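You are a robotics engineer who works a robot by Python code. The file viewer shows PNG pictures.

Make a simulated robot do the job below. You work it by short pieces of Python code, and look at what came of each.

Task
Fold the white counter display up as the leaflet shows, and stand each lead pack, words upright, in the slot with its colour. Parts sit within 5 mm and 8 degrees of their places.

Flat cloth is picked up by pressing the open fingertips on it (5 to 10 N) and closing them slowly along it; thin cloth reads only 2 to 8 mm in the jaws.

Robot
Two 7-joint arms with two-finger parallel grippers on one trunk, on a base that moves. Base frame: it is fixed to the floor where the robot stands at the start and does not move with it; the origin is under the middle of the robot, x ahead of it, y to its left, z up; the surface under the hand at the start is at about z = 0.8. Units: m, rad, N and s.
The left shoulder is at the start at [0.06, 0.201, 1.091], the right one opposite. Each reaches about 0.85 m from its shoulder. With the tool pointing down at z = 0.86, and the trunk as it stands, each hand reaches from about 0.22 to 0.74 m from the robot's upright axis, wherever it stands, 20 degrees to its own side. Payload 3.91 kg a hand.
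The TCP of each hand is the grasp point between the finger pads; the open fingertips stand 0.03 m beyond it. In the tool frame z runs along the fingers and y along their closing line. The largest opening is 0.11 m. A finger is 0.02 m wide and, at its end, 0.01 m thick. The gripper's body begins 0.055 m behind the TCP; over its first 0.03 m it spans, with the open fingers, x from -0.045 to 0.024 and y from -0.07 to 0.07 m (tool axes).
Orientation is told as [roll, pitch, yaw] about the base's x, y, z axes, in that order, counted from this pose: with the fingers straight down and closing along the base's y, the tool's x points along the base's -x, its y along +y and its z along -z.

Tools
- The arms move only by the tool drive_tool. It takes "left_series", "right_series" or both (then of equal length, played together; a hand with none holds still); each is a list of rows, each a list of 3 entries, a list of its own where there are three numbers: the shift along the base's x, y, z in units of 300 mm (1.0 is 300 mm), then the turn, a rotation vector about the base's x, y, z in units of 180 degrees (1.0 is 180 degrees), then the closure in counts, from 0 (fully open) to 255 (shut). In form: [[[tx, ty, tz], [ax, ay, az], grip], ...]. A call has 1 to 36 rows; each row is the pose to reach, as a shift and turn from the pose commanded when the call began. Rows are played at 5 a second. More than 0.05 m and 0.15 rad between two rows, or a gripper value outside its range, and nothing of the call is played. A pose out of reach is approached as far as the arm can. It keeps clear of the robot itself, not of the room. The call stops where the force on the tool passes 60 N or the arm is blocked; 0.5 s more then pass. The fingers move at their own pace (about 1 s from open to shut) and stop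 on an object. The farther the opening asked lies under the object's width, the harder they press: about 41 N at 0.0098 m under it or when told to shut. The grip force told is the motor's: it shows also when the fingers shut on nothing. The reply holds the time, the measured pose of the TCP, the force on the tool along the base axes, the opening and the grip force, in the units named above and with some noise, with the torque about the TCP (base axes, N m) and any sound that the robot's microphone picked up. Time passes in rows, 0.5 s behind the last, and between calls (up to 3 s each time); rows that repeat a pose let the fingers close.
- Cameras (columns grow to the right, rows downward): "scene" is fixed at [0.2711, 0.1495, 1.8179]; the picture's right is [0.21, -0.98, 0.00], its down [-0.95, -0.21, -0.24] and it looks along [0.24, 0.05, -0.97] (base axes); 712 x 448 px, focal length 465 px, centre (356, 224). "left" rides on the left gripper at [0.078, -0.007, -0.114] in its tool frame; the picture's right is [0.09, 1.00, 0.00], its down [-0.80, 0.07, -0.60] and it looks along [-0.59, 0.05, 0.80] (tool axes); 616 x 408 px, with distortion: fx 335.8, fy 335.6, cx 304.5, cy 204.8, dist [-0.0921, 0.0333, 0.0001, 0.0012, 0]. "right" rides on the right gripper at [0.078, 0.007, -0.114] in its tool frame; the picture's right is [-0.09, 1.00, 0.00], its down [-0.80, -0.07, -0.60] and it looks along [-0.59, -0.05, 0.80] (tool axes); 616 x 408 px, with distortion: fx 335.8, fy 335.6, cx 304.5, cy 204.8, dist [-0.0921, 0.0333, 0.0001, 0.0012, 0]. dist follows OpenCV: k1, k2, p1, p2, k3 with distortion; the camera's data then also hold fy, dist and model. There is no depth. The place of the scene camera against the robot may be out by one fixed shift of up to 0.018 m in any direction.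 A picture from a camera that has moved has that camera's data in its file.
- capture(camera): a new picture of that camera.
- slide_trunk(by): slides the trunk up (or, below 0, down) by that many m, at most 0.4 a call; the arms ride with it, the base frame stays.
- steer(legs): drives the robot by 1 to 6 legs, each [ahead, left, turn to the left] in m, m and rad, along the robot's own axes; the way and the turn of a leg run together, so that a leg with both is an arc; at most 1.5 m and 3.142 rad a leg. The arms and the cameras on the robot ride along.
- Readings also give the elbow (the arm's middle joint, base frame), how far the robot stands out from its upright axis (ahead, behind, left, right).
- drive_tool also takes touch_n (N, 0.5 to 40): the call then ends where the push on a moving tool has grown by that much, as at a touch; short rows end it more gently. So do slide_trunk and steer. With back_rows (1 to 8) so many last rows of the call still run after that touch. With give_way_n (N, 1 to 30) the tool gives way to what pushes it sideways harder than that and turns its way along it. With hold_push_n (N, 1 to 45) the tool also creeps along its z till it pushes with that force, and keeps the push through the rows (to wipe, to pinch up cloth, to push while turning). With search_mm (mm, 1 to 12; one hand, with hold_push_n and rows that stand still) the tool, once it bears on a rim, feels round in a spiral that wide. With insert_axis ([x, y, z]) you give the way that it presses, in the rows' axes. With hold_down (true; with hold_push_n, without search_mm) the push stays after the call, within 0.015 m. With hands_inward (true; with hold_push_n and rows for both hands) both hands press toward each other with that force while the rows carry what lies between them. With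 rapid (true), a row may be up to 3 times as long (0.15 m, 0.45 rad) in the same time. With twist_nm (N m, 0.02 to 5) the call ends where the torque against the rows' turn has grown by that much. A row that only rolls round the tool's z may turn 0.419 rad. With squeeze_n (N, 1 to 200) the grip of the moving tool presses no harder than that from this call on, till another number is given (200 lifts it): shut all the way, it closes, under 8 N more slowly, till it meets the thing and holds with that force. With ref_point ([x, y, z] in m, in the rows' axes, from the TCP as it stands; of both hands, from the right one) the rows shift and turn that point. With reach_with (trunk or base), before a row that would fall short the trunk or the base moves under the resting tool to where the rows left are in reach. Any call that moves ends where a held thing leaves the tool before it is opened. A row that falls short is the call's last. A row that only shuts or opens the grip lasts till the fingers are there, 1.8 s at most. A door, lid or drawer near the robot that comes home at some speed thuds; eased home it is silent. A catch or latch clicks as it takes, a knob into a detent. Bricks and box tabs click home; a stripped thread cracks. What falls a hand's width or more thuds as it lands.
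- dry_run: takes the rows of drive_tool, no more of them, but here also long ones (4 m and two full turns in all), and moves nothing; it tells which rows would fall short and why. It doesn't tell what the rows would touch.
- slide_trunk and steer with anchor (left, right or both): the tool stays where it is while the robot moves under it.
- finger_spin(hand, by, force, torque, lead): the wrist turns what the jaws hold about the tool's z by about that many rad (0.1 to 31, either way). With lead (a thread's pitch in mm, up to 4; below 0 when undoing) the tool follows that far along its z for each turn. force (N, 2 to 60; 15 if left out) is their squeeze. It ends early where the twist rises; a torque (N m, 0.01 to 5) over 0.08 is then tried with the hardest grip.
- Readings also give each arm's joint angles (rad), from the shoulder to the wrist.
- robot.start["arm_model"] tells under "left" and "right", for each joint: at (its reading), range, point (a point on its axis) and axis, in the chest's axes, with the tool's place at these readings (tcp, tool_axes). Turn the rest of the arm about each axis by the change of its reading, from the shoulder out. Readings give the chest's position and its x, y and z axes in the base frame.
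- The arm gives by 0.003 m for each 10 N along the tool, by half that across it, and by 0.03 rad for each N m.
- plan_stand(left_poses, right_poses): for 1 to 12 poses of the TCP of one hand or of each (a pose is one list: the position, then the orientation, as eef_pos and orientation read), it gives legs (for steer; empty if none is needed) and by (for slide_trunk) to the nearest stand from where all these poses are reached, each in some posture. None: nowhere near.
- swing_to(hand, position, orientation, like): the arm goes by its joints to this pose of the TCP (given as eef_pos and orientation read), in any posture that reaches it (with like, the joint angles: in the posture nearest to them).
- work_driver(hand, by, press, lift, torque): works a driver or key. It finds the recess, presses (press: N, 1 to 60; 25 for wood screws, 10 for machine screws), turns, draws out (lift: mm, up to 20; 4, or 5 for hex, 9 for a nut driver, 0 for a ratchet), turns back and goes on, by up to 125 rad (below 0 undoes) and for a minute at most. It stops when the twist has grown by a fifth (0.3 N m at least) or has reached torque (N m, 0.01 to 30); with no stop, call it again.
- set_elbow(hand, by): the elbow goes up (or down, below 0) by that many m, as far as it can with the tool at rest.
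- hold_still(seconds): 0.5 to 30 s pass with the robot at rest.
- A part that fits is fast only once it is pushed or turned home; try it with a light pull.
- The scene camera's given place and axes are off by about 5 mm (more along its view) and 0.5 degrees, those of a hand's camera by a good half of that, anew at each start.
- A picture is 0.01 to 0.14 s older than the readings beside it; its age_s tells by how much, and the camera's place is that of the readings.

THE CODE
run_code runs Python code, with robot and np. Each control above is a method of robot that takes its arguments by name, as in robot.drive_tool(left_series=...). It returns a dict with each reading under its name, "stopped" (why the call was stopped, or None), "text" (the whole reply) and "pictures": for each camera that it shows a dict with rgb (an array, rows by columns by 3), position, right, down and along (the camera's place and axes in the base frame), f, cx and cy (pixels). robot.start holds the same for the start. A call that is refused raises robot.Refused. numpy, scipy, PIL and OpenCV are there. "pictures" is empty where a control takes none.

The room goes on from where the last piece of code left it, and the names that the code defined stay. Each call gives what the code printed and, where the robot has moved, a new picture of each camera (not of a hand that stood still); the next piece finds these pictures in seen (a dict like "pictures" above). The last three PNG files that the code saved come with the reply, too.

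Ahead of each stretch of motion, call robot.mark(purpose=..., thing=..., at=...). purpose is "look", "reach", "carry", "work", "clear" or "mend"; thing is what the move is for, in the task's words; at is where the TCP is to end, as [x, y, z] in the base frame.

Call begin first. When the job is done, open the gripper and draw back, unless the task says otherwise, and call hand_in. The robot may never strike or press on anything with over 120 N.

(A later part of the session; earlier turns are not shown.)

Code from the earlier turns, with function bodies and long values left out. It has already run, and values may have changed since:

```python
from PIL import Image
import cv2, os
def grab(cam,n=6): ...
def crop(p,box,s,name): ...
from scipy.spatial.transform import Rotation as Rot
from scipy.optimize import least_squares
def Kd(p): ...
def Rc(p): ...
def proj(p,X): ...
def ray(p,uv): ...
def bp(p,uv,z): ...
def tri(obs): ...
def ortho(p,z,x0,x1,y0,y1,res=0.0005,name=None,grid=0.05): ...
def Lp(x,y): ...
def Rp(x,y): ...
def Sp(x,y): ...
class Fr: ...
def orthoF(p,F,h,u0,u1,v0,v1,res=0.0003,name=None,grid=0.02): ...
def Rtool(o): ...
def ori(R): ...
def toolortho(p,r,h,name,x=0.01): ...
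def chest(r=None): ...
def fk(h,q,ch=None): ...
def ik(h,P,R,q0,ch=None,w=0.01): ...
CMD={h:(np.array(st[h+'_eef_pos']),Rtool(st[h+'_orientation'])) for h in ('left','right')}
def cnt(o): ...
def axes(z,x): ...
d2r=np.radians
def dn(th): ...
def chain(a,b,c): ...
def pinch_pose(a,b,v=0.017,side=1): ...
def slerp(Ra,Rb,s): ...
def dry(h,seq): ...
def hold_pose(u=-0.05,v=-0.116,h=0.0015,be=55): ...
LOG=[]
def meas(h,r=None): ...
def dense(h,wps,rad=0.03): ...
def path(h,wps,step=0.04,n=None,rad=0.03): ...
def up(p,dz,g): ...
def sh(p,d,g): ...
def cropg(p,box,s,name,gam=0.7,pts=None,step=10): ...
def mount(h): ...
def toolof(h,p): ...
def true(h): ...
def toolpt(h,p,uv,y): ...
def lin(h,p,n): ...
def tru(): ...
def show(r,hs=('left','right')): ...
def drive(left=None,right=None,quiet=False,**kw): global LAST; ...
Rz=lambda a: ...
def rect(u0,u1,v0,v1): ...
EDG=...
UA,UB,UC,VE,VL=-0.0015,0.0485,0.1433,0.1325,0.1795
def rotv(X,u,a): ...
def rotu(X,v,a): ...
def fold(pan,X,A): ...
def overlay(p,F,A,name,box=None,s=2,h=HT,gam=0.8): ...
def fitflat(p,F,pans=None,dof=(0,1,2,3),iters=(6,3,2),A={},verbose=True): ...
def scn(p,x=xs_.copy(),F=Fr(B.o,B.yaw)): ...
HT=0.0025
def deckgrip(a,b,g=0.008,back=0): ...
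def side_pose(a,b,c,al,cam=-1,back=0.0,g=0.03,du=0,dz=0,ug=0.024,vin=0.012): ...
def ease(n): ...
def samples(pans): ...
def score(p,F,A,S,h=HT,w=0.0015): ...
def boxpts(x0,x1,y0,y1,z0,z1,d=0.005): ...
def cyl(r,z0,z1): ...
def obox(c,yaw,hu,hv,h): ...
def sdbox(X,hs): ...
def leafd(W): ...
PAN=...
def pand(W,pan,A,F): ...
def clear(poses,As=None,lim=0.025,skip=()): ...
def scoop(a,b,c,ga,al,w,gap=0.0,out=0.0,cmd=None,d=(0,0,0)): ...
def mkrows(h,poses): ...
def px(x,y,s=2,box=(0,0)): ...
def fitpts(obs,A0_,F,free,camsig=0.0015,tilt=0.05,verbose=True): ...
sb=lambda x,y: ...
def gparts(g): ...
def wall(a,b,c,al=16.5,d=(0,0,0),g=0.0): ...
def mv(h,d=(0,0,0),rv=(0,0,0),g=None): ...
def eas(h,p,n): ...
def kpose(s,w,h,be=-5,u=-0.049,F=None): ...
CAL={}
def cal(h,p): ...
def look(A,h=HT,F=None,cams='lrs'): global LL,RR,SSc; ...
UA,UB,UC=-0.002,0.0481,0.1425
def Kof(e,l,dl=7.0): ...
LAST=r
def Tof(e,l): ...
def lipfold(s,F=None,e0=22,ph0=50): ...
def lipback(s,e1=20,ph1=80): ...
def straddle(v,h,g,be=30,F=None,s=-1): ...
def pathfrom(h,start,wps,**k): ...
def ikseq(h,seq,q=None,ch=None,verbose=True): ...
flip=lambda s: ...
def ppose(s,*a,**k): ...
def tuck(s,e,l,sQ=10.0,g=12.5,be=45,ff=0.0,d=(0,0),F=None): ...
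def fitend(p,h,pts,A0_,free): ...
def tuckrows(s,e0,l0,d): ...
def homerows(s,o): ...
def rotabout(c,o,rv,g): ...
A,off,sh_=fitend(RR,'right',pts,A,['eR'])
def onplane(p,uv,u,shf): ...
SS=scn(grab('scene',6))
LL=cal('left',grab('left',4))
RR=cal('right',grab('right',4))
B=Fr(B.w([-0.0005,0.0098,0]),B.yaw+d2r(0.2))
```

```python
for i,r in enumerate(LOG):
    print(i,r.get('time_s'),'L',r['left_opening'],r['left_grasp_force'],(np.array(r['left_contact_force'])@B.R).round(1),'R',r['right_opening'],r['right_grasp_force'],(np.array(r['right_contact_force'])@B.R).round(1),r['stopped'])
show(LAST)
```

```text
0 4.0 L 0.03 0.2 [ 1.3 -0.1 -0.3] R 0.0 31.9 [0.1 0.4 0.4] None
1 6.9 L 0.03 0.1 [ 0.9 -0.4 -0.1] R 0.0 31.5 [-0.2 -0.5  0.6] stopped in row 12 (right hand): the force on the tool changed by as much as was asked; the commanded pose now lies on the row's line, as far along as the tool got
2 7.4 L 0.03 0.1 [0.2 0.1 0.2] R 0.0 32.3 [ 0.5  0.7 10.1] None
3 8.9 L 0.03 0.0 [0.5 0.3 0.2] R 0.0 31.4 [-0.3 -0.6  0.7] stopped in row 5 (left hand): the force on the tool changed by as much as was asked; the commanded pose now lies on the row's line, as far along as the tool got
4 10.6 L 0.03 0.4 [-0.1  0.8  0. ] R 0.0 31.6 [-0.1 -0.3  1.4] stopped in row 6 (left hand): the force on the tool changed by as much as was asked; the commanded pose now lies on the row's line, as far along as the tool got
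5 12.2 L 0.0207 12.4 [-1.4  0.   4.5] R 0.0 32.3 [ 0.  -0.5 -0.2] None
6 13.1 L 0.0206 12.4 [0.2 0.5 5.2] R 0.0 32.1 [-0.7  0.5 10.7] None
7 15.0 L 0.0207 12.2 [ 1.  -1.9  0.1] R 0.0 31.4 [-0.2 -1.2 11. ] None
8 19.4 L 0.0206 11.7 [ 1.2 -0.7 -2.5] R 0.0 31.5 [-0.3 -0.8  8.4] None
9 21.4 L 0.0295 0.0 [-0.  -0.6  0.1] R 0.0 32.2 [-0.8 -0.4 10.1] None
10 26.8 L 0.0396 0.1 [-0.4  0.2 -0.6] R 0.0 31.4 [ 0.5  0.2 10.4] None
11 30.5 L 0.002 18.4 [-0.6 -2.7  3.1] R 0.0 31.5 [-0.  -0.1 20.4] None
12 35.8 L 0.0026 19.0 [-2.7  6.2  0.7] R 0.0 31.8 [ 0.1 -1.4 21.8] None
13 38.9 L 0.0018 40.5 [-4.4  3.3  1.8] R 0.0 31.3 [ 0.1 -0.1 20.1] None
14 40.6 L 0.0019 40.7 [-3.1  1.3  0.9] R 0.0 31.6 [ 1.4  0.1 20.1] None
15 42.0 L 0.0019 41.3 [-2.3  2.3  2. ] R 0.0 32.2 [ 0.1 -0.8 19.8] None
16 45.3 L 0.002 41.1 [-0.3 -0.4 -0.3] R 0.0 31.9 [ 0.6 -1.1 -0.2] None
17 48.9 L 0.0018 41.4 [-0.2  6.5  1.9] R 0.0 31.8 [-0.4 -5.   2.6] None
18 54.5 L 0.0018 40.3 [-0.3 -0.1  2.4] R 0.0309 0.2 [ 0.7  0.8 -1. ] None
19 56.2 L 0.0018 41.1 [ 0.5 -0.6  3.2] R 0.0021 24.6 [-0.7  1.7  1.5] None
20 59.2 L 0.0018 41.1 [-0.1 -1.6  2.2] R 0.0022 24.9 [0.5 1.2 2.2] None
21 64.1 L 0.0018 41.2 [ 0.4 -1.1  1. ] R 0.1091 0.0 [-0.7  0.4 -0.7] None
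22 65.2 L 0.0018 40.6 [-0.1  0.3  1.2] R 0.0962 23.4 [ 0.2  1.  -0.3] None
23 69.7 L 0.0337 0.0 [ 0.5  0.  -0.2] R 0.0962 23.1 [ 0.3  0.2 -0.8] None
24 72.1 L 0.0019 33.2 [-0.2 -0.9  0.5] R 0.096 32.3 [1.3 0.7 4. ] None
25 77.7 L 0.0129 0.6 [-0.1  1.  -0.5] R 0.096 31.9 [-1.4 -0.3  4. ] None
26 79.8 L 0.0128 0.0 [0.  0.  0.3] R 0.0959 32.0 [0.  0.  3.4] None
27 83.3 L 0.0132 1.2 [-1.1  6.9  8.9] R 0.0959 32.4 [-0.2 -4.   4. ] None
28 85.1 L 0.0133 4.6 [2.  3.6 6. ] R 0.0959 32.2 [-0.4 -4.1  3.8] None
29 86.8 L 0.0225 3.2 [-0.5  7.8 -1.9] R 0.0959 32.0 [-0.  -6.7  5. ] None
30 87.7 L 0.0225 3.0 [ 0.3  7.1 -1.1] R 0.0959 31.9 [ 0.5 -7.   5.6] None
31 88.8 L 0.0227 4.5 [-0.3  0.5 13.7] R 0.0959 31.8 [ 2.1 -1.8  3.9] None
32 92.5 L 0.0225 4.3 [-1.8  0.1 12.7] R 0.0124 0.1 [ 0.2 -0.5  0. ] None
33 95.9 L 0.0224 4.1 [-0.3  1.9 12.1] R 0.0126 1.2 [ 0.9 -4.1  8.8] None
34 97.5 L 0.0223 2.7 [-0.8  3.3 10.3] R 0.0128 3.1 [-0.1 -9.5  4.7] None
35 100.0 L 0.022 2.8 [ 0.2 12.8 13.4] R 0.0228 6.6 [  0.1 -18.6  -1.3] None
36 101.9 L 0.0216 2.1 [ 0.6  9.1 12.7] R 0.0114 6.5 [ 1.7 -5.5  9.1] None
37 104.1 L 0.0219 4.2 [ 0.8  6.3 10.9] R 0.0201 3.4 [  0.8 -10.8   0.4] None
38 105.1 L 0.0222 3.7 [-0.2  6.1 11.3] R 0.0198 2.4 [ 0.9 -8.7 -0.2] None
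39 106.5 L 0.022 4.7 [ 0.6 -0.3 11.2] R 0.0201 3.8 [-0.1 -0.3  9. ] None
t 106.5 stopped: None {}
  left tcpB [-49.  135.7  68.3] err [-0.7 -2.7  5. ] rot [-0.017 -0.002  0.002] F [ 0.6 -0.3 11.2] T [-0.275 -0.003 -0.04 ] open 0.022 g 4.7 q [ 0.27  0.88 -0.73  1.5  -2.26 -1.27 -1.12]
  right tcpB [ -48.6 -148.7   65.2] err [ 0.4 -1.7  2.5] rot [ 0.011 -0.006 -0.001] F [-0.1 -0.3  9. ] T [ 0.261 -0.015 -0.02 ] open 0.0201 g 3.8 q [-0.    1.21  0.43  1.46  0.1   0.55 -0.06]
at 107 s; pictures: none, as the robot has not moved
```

```python
def bpose(w,h,be,g,u=-48.75,yaw=0):
    be=d2r(be); z=np.array([0,-np.sin(be),-np.cos(be)]); xx=np.array([0,np.cos(be),-np.sin(be)])
    Rz=Rot.from_euler('z',d2r(yaw)).as_matrix(); z=Rz@z; xx=Rz@xx
    return (B.w(np.array([u,w,h])/1000+0.0105*xx-0.030*z),B.R@axes(z,xx),g)
w1=mv('left',(0,14,24))
w2=bpose(146,58,2,0.094)
w3=bpose(137,9,2,0.094)
rows=path('left',[w1,w2,w3],step=0.04,rad=0.02)
print(len(rows)); 
A['eL']=100;A['lL']=80
clear(path('left',[w1,w2,w3],step=0.01,rad=0.02)[3:],A)
ikseq('left',rows[::2]+rows[-1:]); print(dry('left',rows)['text'])
for s in rows: print((B.l(s[0])*1000).round(0),round(s[2],3))
```

```text
17
clear: {'fing/deck': (6.4, 56), 'fing/endL': (4.8, 56), 'fing/lipL': (13.1, 56), 'fing/back': (6.0, 56), 'fing/front': (6.0, 56), 'fing/table': (8.3, 56), 'fing/floor': (7.5, 56)}
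    [ 0.27  0.88 -0.76  1.48 -2.27 -1.29 -1.11] 0.0
    [ 0.21  0.84 -0.83  1.53 -2.24 -1.24 -0.97] 0.0
    [ 0.12  0.83 -0.91  1.6  -2.19 -1.15 -0.77] 0.0
    [ 0.03  0.84 -1.    1.66 -2.15 -1.06 -0.55] 0.0
    [-0.07  0.87 -1.09  1.7  -2.12 -1.   -0.31] 0.0
    [-0.17  0.93 -1.19  1.72 -2.1  -0.97 -0.05] 0.0
    [-0.24  1.02 -1.28  1.72 -2.11 -0.98  0.24] 0.0
    [-0.28  1.12 -1.32  1.7  -2.1  -0.99  0.47] 0.0
    [-0.24  1.18 -1.26  1.7  -2.03 -0.93  0.45] 0.0
    [-0.24  1.18 -1.26  1.7  -2.02 -0.93  0.45] 0.0
every row is in reach
[-48. 146.  76.] 0.021
[-48. 153.  87.] 0.024
[-48. 153.  87.] 0.029
[-48. 153.  87.] 0.035
[-48. 154.  87.] 0.04
[-48. 154.  87.] 0.046
[-48. 155.  87.] 0.051
[-49. 155.  87.] 0.057
[-49. 155.  87.] 0.062
[-49. 156.  87.] 0.068
[-49. 156.  88.] 0.074
[-49. 156.  88.] 0.079
[-49. 157.  88.] 0.085
[-49. 157.  88.] 0.09
[-49. 155.  75.] 0.094
[-49. 151.  51.] 0.094
[-49. 149.  39.] 0.094
at 107 s; pictures: scene
```

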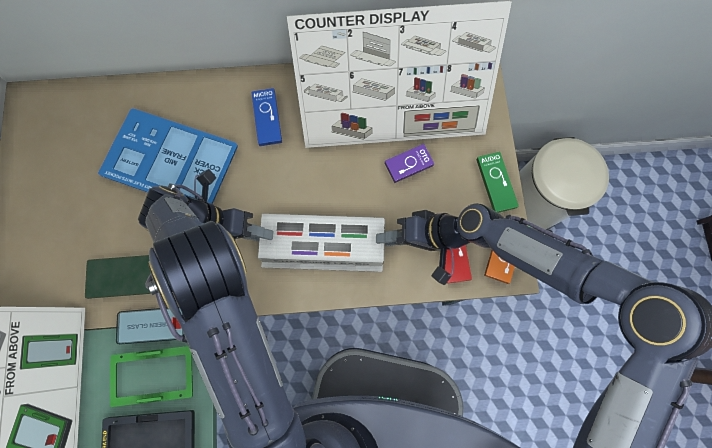

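```python
R0_=CMD['left'][1]
w1=mv('left',(0,12,20))
w2=(B.w([-0.04875,0.176,0.082]),slerp(R0_,w3[1],0.6),0.075)
w2b=(B.w([-0.04875,0.162,0.048]),w3[1],0.094)
wp=[w1,w2,w2b,w3]
rows=path('left',wp,step=0.04,rad=0.02)
clear(path('left',wp,step=0.005,rad=0.02)[3:],A)
robot.mark(purpose='mend',thing='left end flap of the counter display',at=list(map(float,w3[0])))
r=drive(left=rows,squeeze_n=200)
look(A,cams='ls')
```

```text
clear: {'fing/deck': (5.3, 0), 'fing/endL': (4.8, 106), 'fing/lipL': (9.2, 0), 'fing/back': (5.9, 74), 'fing/table': (8.3, 106), 'fing/front': (6.0, 106), 'fing/floor': (7.5, 106)}
t 110.9 stopped: None {}
  left tcpB [-50.5 146.   38.5] err [-1.7 -2.5 -0.1] rot [ 0.003 -0.001  0.005] F [-0.5 -0.2  0.3] T [-0.008  0.012  0.   ] open 0.095 g 0.0 q [-0.23  1.11 -1.19  1.71 -2.1  -0.86  0.49]
  right tcpB [ -49.4 -148.2   66.1] err [-0.4 -1.2  3.4] rot [ 0.015 -0.005 -0.001] F [-1.2 -0.8  8.8] T [0.278 0.023 0.06 ] open 0.0201 g 3.1 q [ 0.    1.21  0.43  1.46  0.1   0.55 -0.07]
at 111 s; pictures: scene, left, a.png, c.png
```

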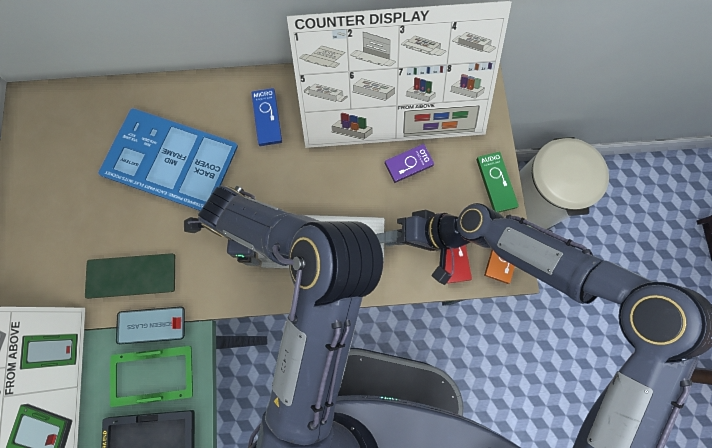

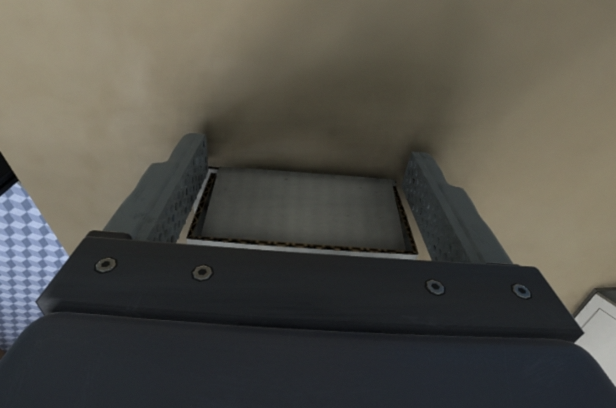

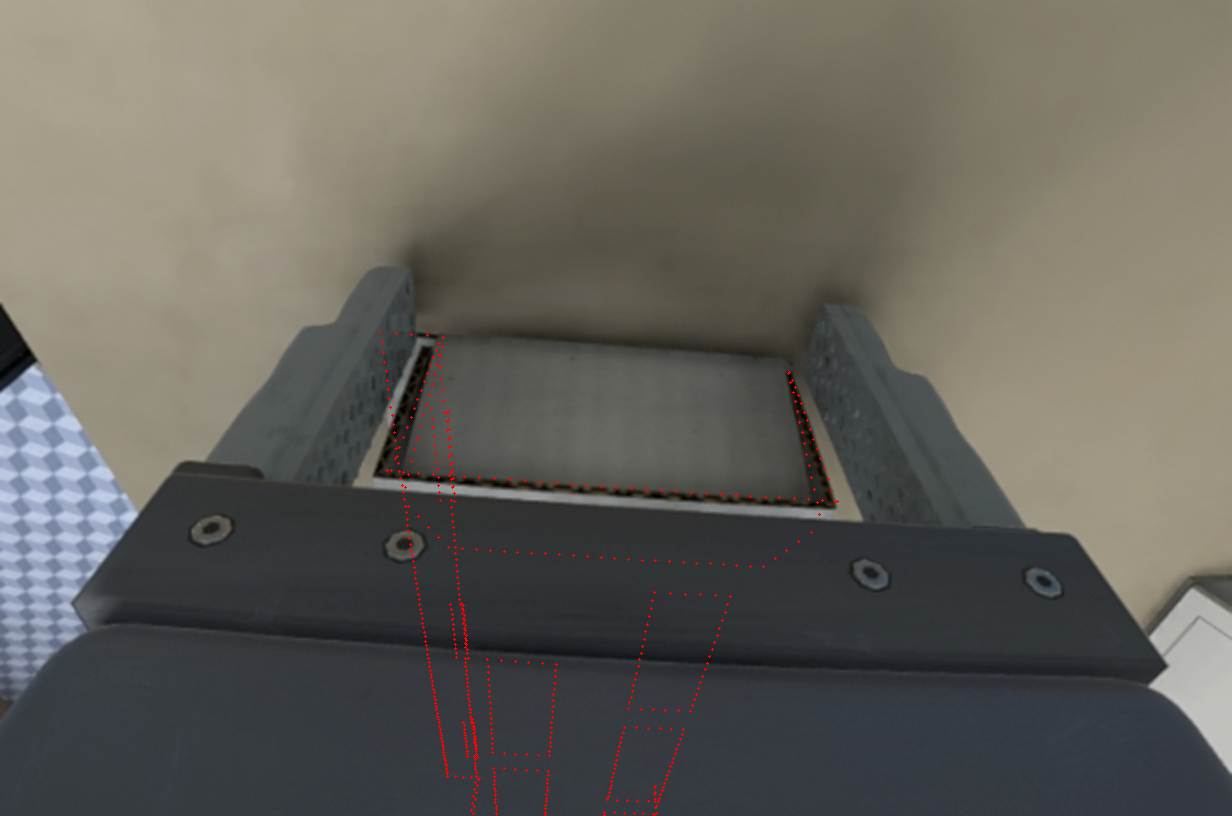

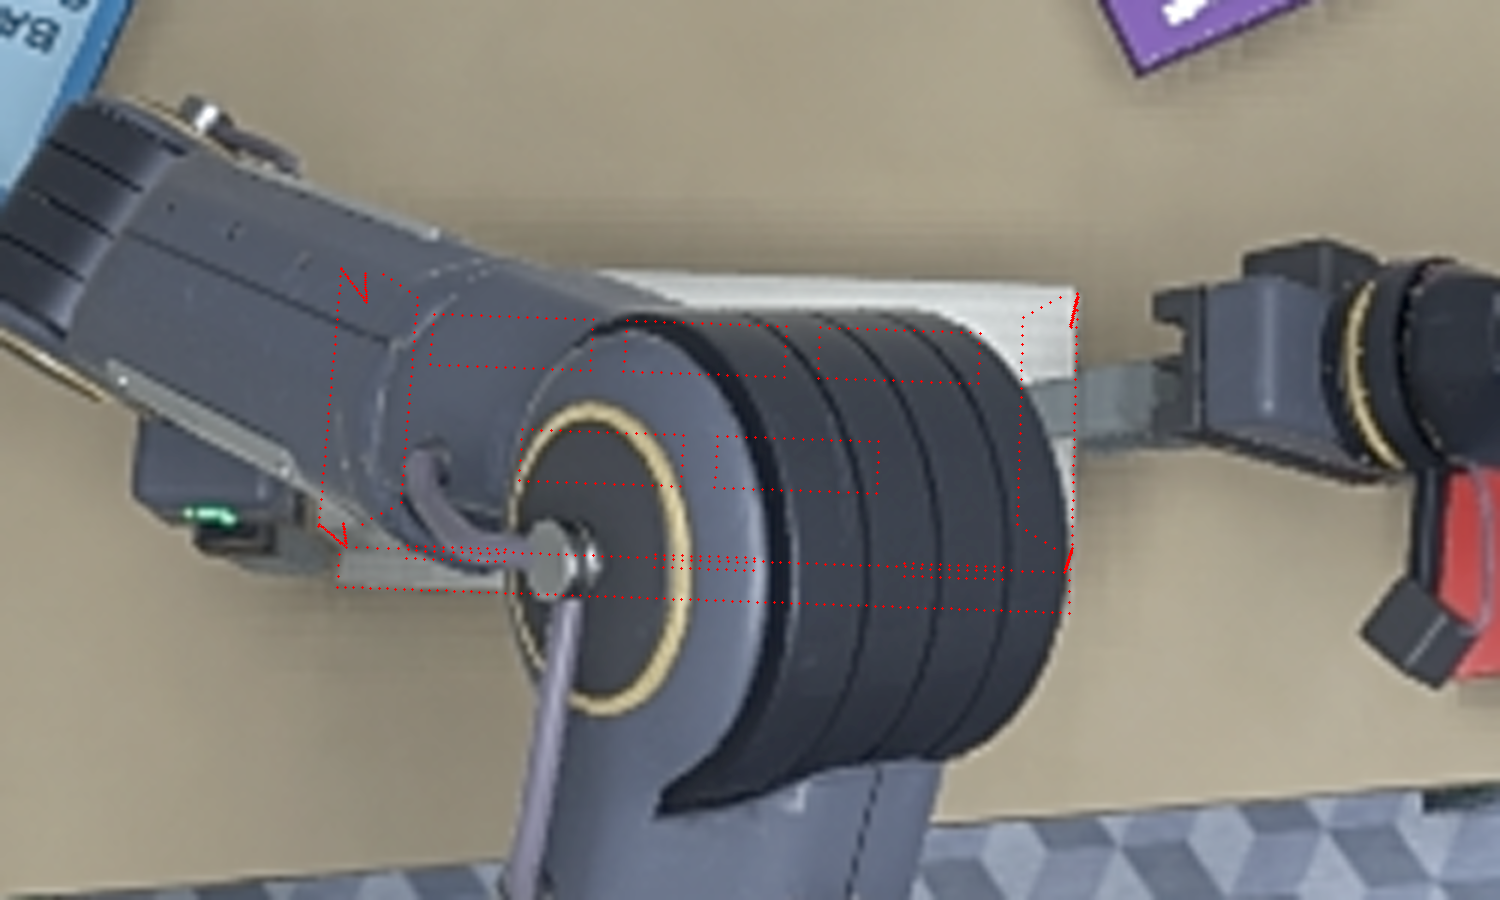

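```python
LL=cal('left',grab('left',10))
cropg(LL,(165,125,265,250),9,'a.png',gam=0.55)
cropg(LL,(360,140,460,265),9,'b.png',gam=0.55)
def truem(h,n=12):
    T=[true(h) for i in range(n)]
    return np.mean([t[0] for t in T],0),Rot.from_matrix([t[1] for t in T]).mean().as_matrix(),np.std([t[0] for t in T],0)
t=truem('left'); print(B.l(t[0])*1000,t[2]*1000,Rot.from_matrix(t[1]@CMD['left'][1].T).as_rotvec()@B.R, CAL)
```

```text
[-50.4766 146.0136  38.5296] [0. 0. 0.] [ 0.0032 -0.0005  0.0047] {'left': array([ 0.0002, -0.0017,  0.0019]), 'right': array([ 0.0029,  0.0002, -0.0017])}
at 111 s; pictures: a.png, b.png
```

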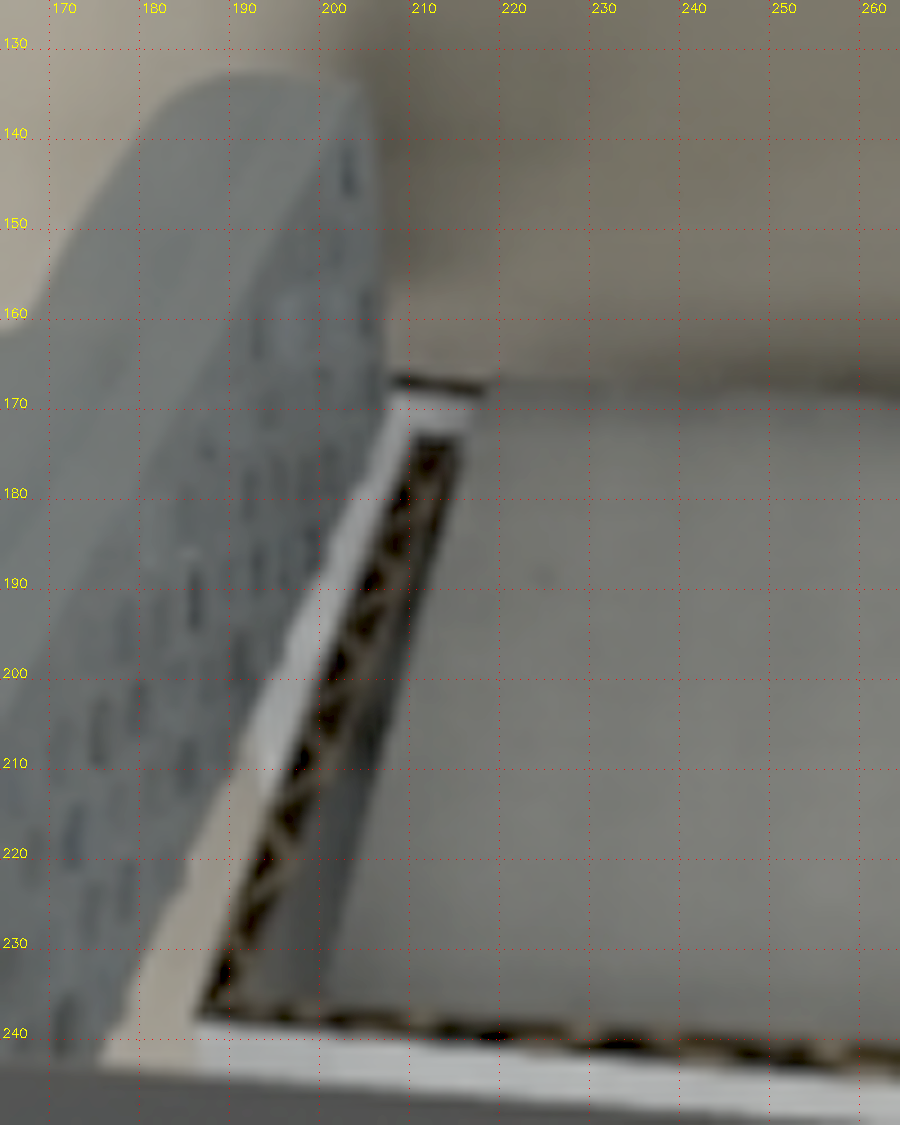

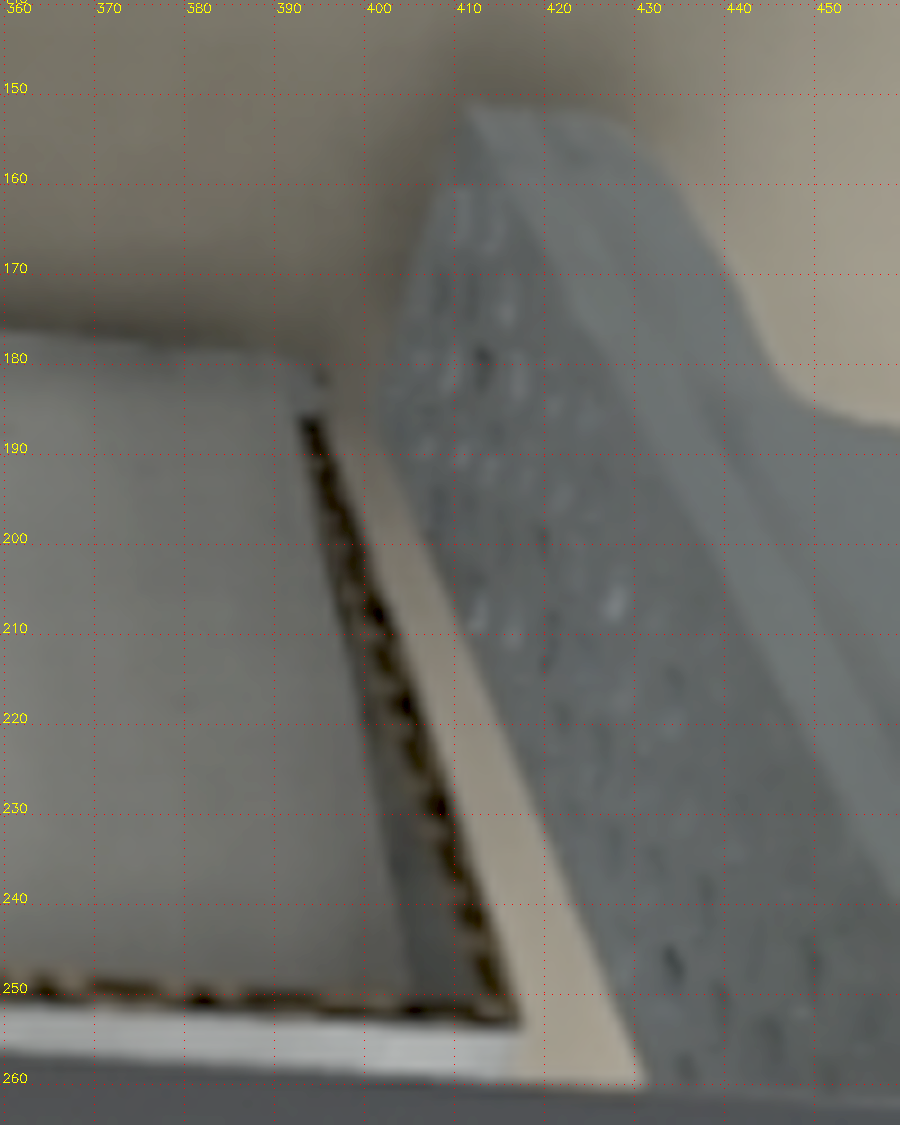

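```python
def fitrel(p,pts,sig=0.01):
    X=np.array([a for a,b in pts])/1000.; U=np.array([b for a,b in pts],float); c=X.mean(0)
    def f(x): return np.r_[(proj(p,B.w(c+(X-c)@Rot.from_rotvec(x[3:]).as_matrix().T+x[:3]))-U).ravel(),x[3:5]/sig*0.5]
    s=least_squares(f,np.zeros(6),x_scale=[.001]*3+[.01]*3); x=s.x; Rr=Rot.from_rotvec(x[3:]).as_matrix()
    print('shift',(x[:3]*1000).round(2),'rot',np.degrees(x[3:]).round(2),'res',s.fun[:-2].round(1))
    return lambda W:((B.l(W)-x[:3]-c)@Rr+c)*1000, lambda Xb:B.w(c+(np.array(Xb)/1000.-c)@Rr.T+x[:3])
tob,tow=fitrel(LL,[((-97.5,131,52.6),(186.3,238)),((-0.75,131,52.6),(417.6,254)),((-97.5,131,2.7),(210.5,172.8)),((-0.75,131,2.8),(395.5,185.8)),((-94,133,1.2),(218.3,168.2))])
t,R=LL['tool']; print('tcp in box',tob(t),'cmd',B.l(CMD['left'][0])*1000)
def onpad(p,uv,y):
    t,R=p['tool']; o=R.T@(p['position']-t); d=R.T@np.ravel(ray(p,uv)); return (o+d*(y-o[1])/d[1])
for y,L in ((-0.0475,[(204.5,134),(207.3,160),(207.5,167),(204,177),(193,203),(176,241),(190,160),(170,197)]),(0.0475,[(411,151),(404,172),(401.3,185),(403,191),(413,217),(431,259),(422,172),(450,222)])):
    for uv in L:
        x=onpad(LL,uv,y); print(uv,(x*1000).round(1),tob(t+R@x).round(1))
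def onu(p,uv,u):
    o=tob(p['position']); d=tob(p['position']+0.1*np.ravel(ray(p,uv)))-o; return o+d*(u-o[0])/d[0]
for uv,u in (((215.8,176),-94),((208.8,200),-94),((200.8,235),-94),((393,188),-3.5),((398.5,215),-3.5),((405.3,249),-3.5)): print(uv,onu(LL,uv,u).round(1))
```

```text
shift [-1.81 -1.73 -1.68] rot [-0.2   0.03  0.25] res [-1.1  0.8  0.7 -0.2  1.4 -0.6 -1.5  0.1  0.6 -0.3]
tcp in box [-48.6042 147.6371  40.2747] cmd [-48.75   148.5406  38.6153]
(204.5, 134) [ 12.  -47.5  25.5] [-96.1 158.9  14.4]
(207.3, 160) [ -1.7 -47.5  26.4] [-96.1 145.1  13.9]
(207.5, 167) [ -5.1 -47.5  25.7] [-96.1 141.8  14.7]
(204, 177) [ -6.2 -47.5  18.4] [-96.1 140.9  22. ]
(193, 203) [ -6.9 -47.5  -0.8] [-96.1 140.8  41.2]
(176, 241) [ -6.8 -47.5 -24.1] [-96.1 141.5  64.5]
(190, 160) [ 11.8 -47.5   2.2] [-96.1 159.3  37.7]
(170, 197) [ 11.4 -47.5 -22.2] [-96.1 159.6  62.1]
(411, 151) [10.4 47.5 28.4] [ -1.1 157.2  11.6]
(404, 172) [-1.7 47.5 29.3] [ -1.1 145.2  11.1]
(401.3, 185) [-8.3 47.5 27.7] [ -1.1 138.6  12.9]
(403, 191) [-9.  47.5 23.4] [ -1.1 138.   17.2]
(413, 217) [-9.6 47.5  3.7] [ -1.1 138.   36.9]
(431, 259) [ -9.   47.5 -22.7] [ -1.1 139.3  63.3]
(422, 172) [10.1 47.5  9.9] [ -1.1 157.4  30.2]
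(450, 222) [ 10.5  47.5 -24.1] [ -1.1 158.9  64.2]
(215.8, 176) [-94.  132.9   8.8]
(208.8, 200) [-94.  130.4  25.4]
(200.8, 235) [-94.  124.7  43.4]
(393, 188) [ -3.5 134.1   9.5]
(398.5, 215) [ -3.5 130.5  26.8]
(405.3, 249) [ -3.5 126.5  45.7]
at 111 s; pictures: none, as the robot has not moved
```

```python
r=drive(left=[mv('left',(0.2,-1.5,-4)),mv('left',(0.3,-3.5,-5.8)),mv('left',(0.3,-5,-5.8)),mv('left',(0.3,-5.6,-5.8))])
LL=cal('left',grab('left',8))
cropg(LL,(165,125,265,250),9,'a.png',gam=0.55)
cropg(LL,(360,140,460,265),9,'b.png',gam=0.55)
```

```text
t 112.0 stopped: None {}
  left tcpB [-49.9 140.5  32.5] err [-1.5 -2.4 -0.3] rot [ 0.005 -0.002  0.006] F [0.7 0.5 0. ] T [0.043 0.013 0.03 ] open 0.095 g 0.1 q [-0.23  1.13 -1.18  1.72 -2.09 -0.85  0.49]
  right tcpB [ -49.4 -148.2   66.1] err [-0.4 -1.2  3.4] rot [ 0.015 -0.005 -0.001] F [-0.4 -0.8  9.6] T [0.257 0.077 0.03 ] open 0.0201 g 3.8 q [ 0.    1.21  0.43  1.46  0.1   0.55 -0.07]
at 112 s; pictures: scene, left, a.png, b.png
```

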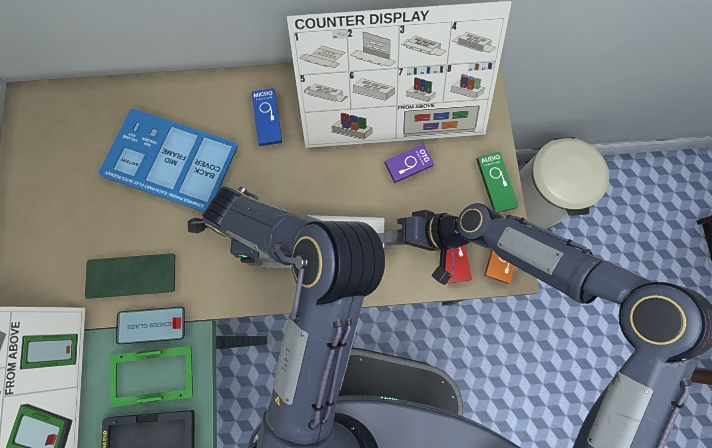

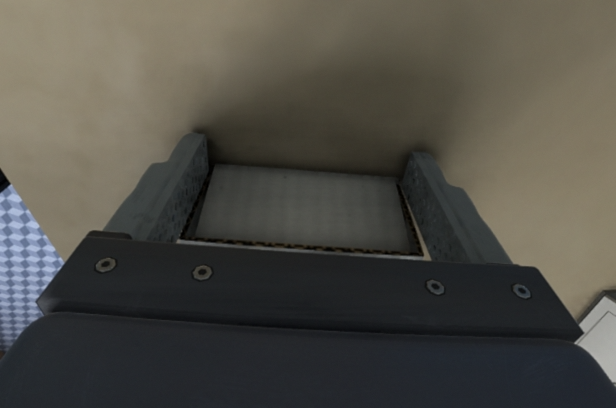

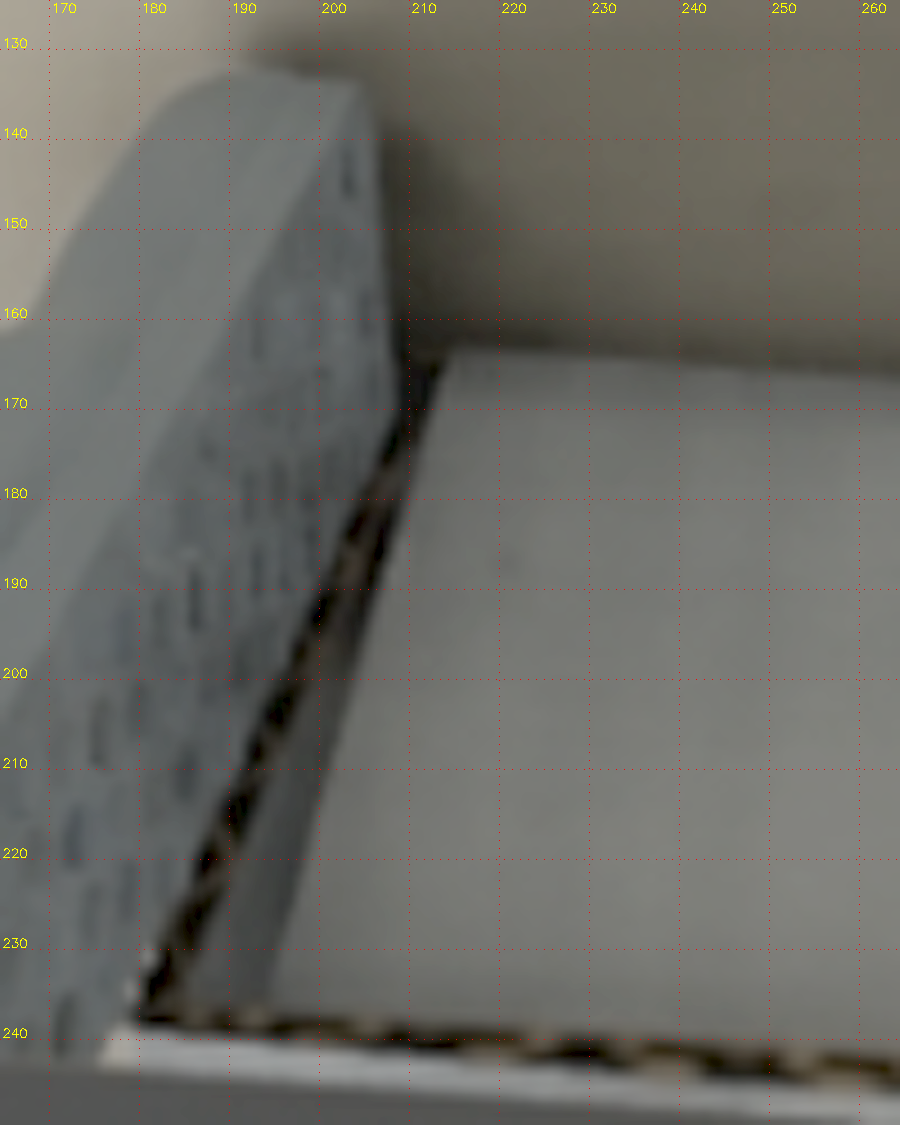

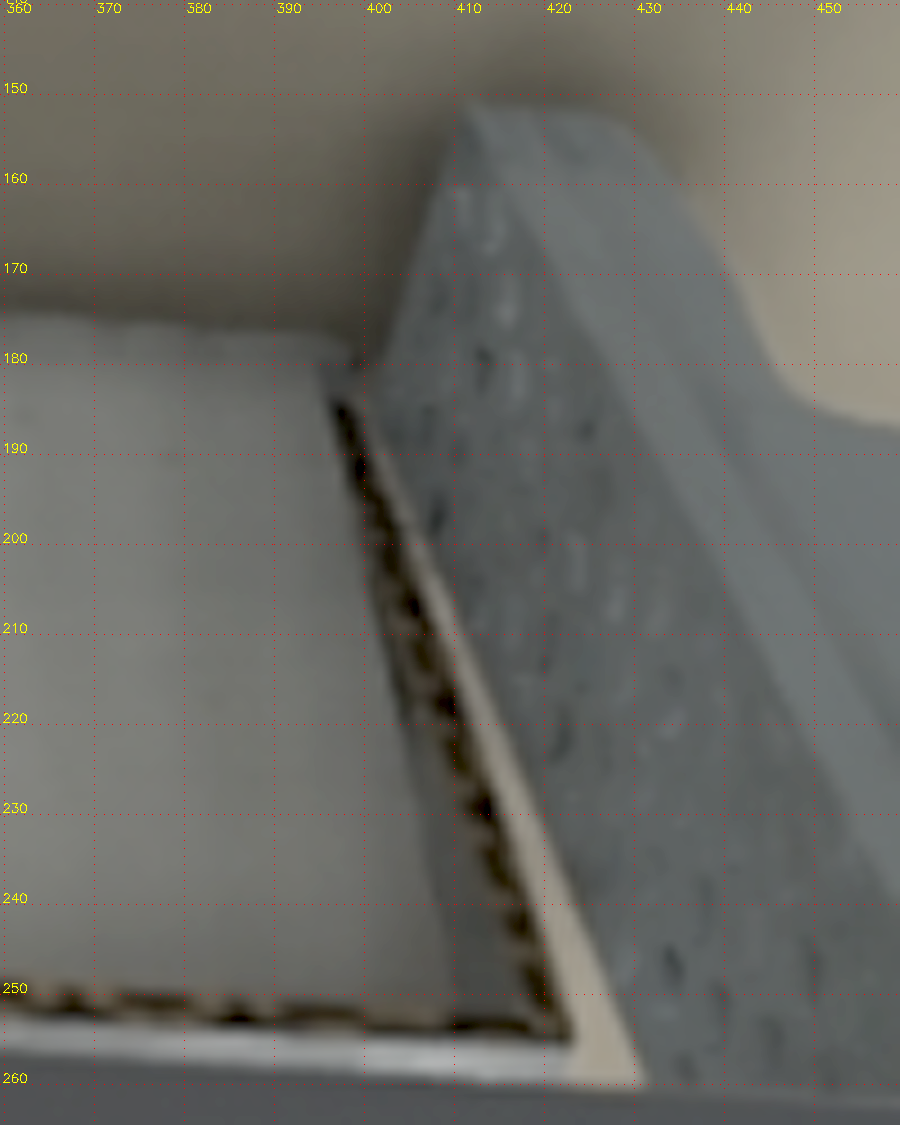

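```python
tob,tow=fitrel(LL,[((-97.5,131,52.6),(179.2,238.3)),((-0.75,131,52.6),(423.4,255.8)),((-0.75,131,2.8),(398.6,183.8)),((-94,133,1.2),(214.5,163.8))])
t,R=LL['tool']; print('tcp in box',tob(t),'cmd',B.l(CMD['left'][0])*1000)
for s in (-1,1):
    for z in (0.03,0.015,-0.02): print(s,z,tob(t+R@[-0.010,s*0.0475,z]).round(1))
```

```text
shift [-1.68 -2.1  -2.56] rot [ 0.56 -0.11 -0.14] res [-0.5  0.1  0.4 -0.1 -0.8  0.1  0.8 -0.1]
tcp in box [-48.2786 142.7166  34.969 ] cmd [-48.45   142.9406  32.8153]
-1 0.03 [-95.7 131.2   5.4]
-1 0.015 [-95.7 131.8  20.4]
-1 -0.02 [-95.7 133.1  55.4]
1 0.03 [ -0.7 131.9   5.4]
1 0.015 [ -0.7 132.5  20.4]
1 -0.02 [ -0.7 133.9  55.3]
at 112 s; pictures: none, as the robot has not moved
```

```python
g=0.0908
r=drive(left=[mv('left',(-0.5,0,-0.6),g=g),mv('left',(-0.5,-0.2,-0.7),g=g),mv('left',(-0.5,-0.8,-0.7),g=g),mv('left',(-0.5,-1.7,-0.7),g=g)])
LL=cal('left',grab('left',8))
cropg(LL,(165,125,265,250),9,'a.png',gam=0.55)
cropg(LL,(360,140,460,265),9,'b.png',gam=0.55)
```

```text
t 113.4 stopped: None {}
  left tcpB [-49.1 141.7  32.7] err [-0.2  0.5  0.6] rot [ 0.01  0.   -0.  ] F [ 0.6  5.6 -0.7] T [0.125 0.019 0.12 ] open 0.0908 g 0.3 q [-0.23  1.13 -1.18  1.71 -2.09 -0.85  0.49]
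  right tcpB [ -49.3 -148.5   66.2] err [-0.3 -1.5  3.4] rot [ 0.014 -0.005 -0.001] F [-0.7 -1.5 10.2] T [ 0.263 -0.005  0.05 ] open 0.02 g 3.3 q [ 0.    1.21  0.43  1.46  0.1   0.55 -0.07]
at 113 s; pictures: scene, left, a.png, b.png
```

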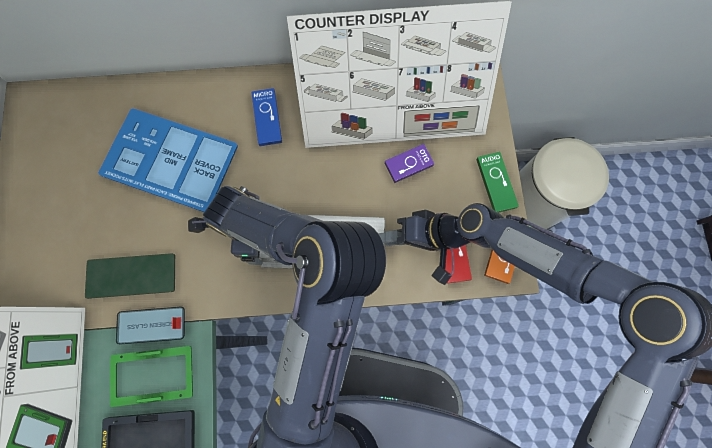

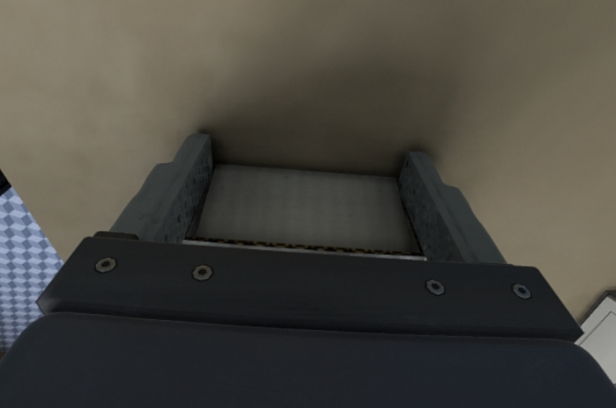

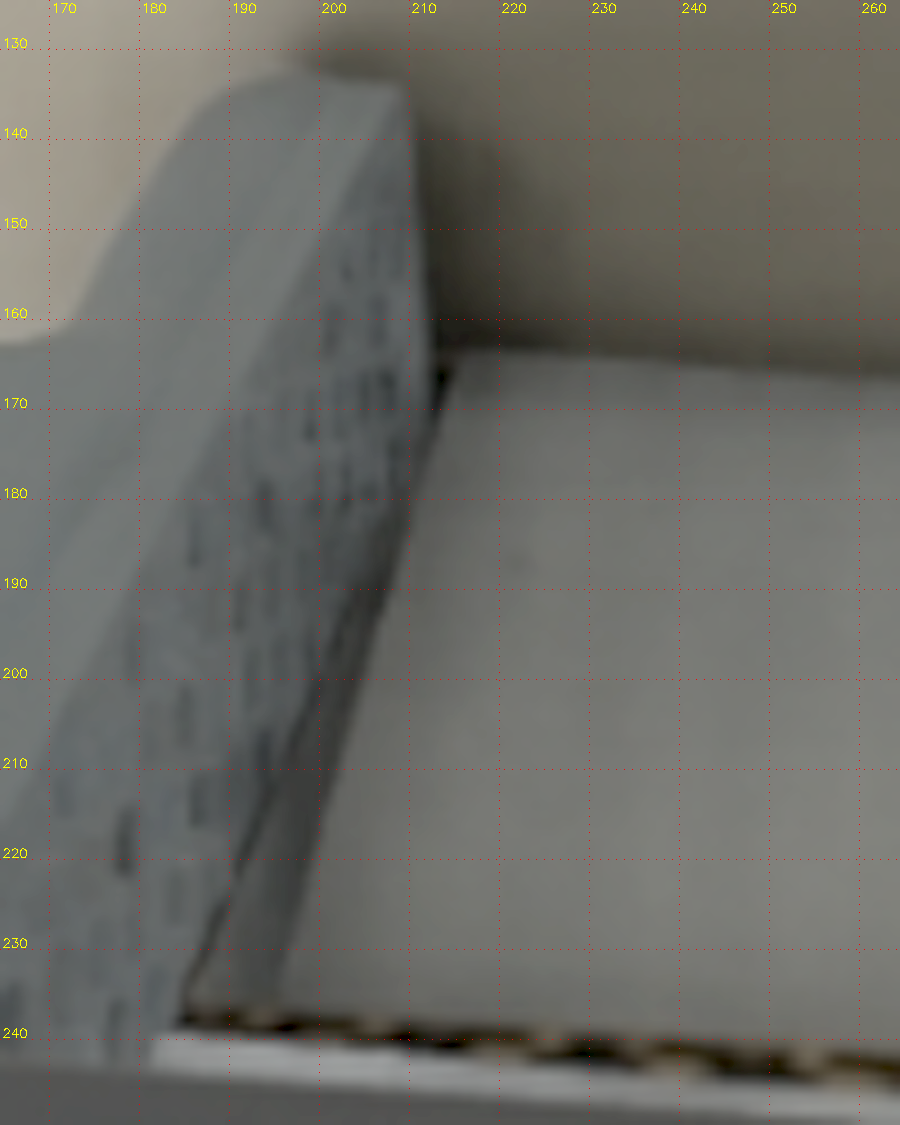

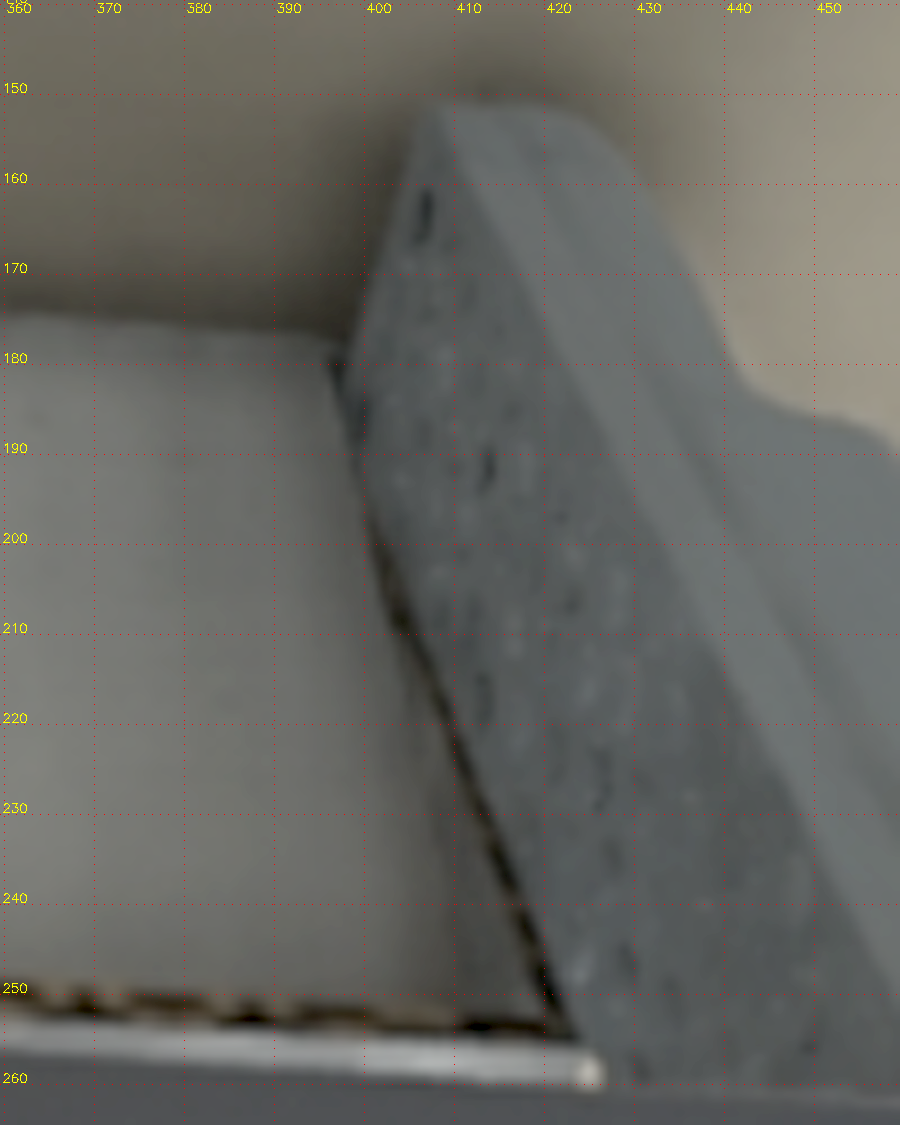

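```python
r=drive(left=[mv('left',g=0.0865),mv('left',g=0.0825)])
LL=cal('left',grab('left',8))
cropg(LL,(165,125,265,250),9,'a.png',gam=0.55)
cropg(LL,(360,140,460,265),9,'b.png',gam=0.55)
```

```text
t 114.1 stopped: None {'left_mean force': [-0.21, 4.31, -0.04], 'right_mean force': [-0.62, -1.57, 10.11]}
  left tcpB [-50.  140.8  32.5] err [-1.1 -0.5  0.4] rot [ 0.004 -0.     0.005] F [ 0.3  3.3 -0.1] T [0.139 0.159 0.12 ] open 0.0886 g 22.7 q [-0.23  1.13 -1.18  1.72 -2.09 -0.85  0.5 ]
  right tcpB [ -49.3 -148.7   66.3] err [-0.2 -1.7  3.5] rot [ 0.014 -0.005 -0.001] F [-2.  -0.9 10.6] T [0.27  0.035 0.03 ] open 0.02 g 3.1 q [ 0.    1.21  0.43  1.46  0.1   0.55 -0.07]
at 114 s; pictures: scene, a.png, b.png
```

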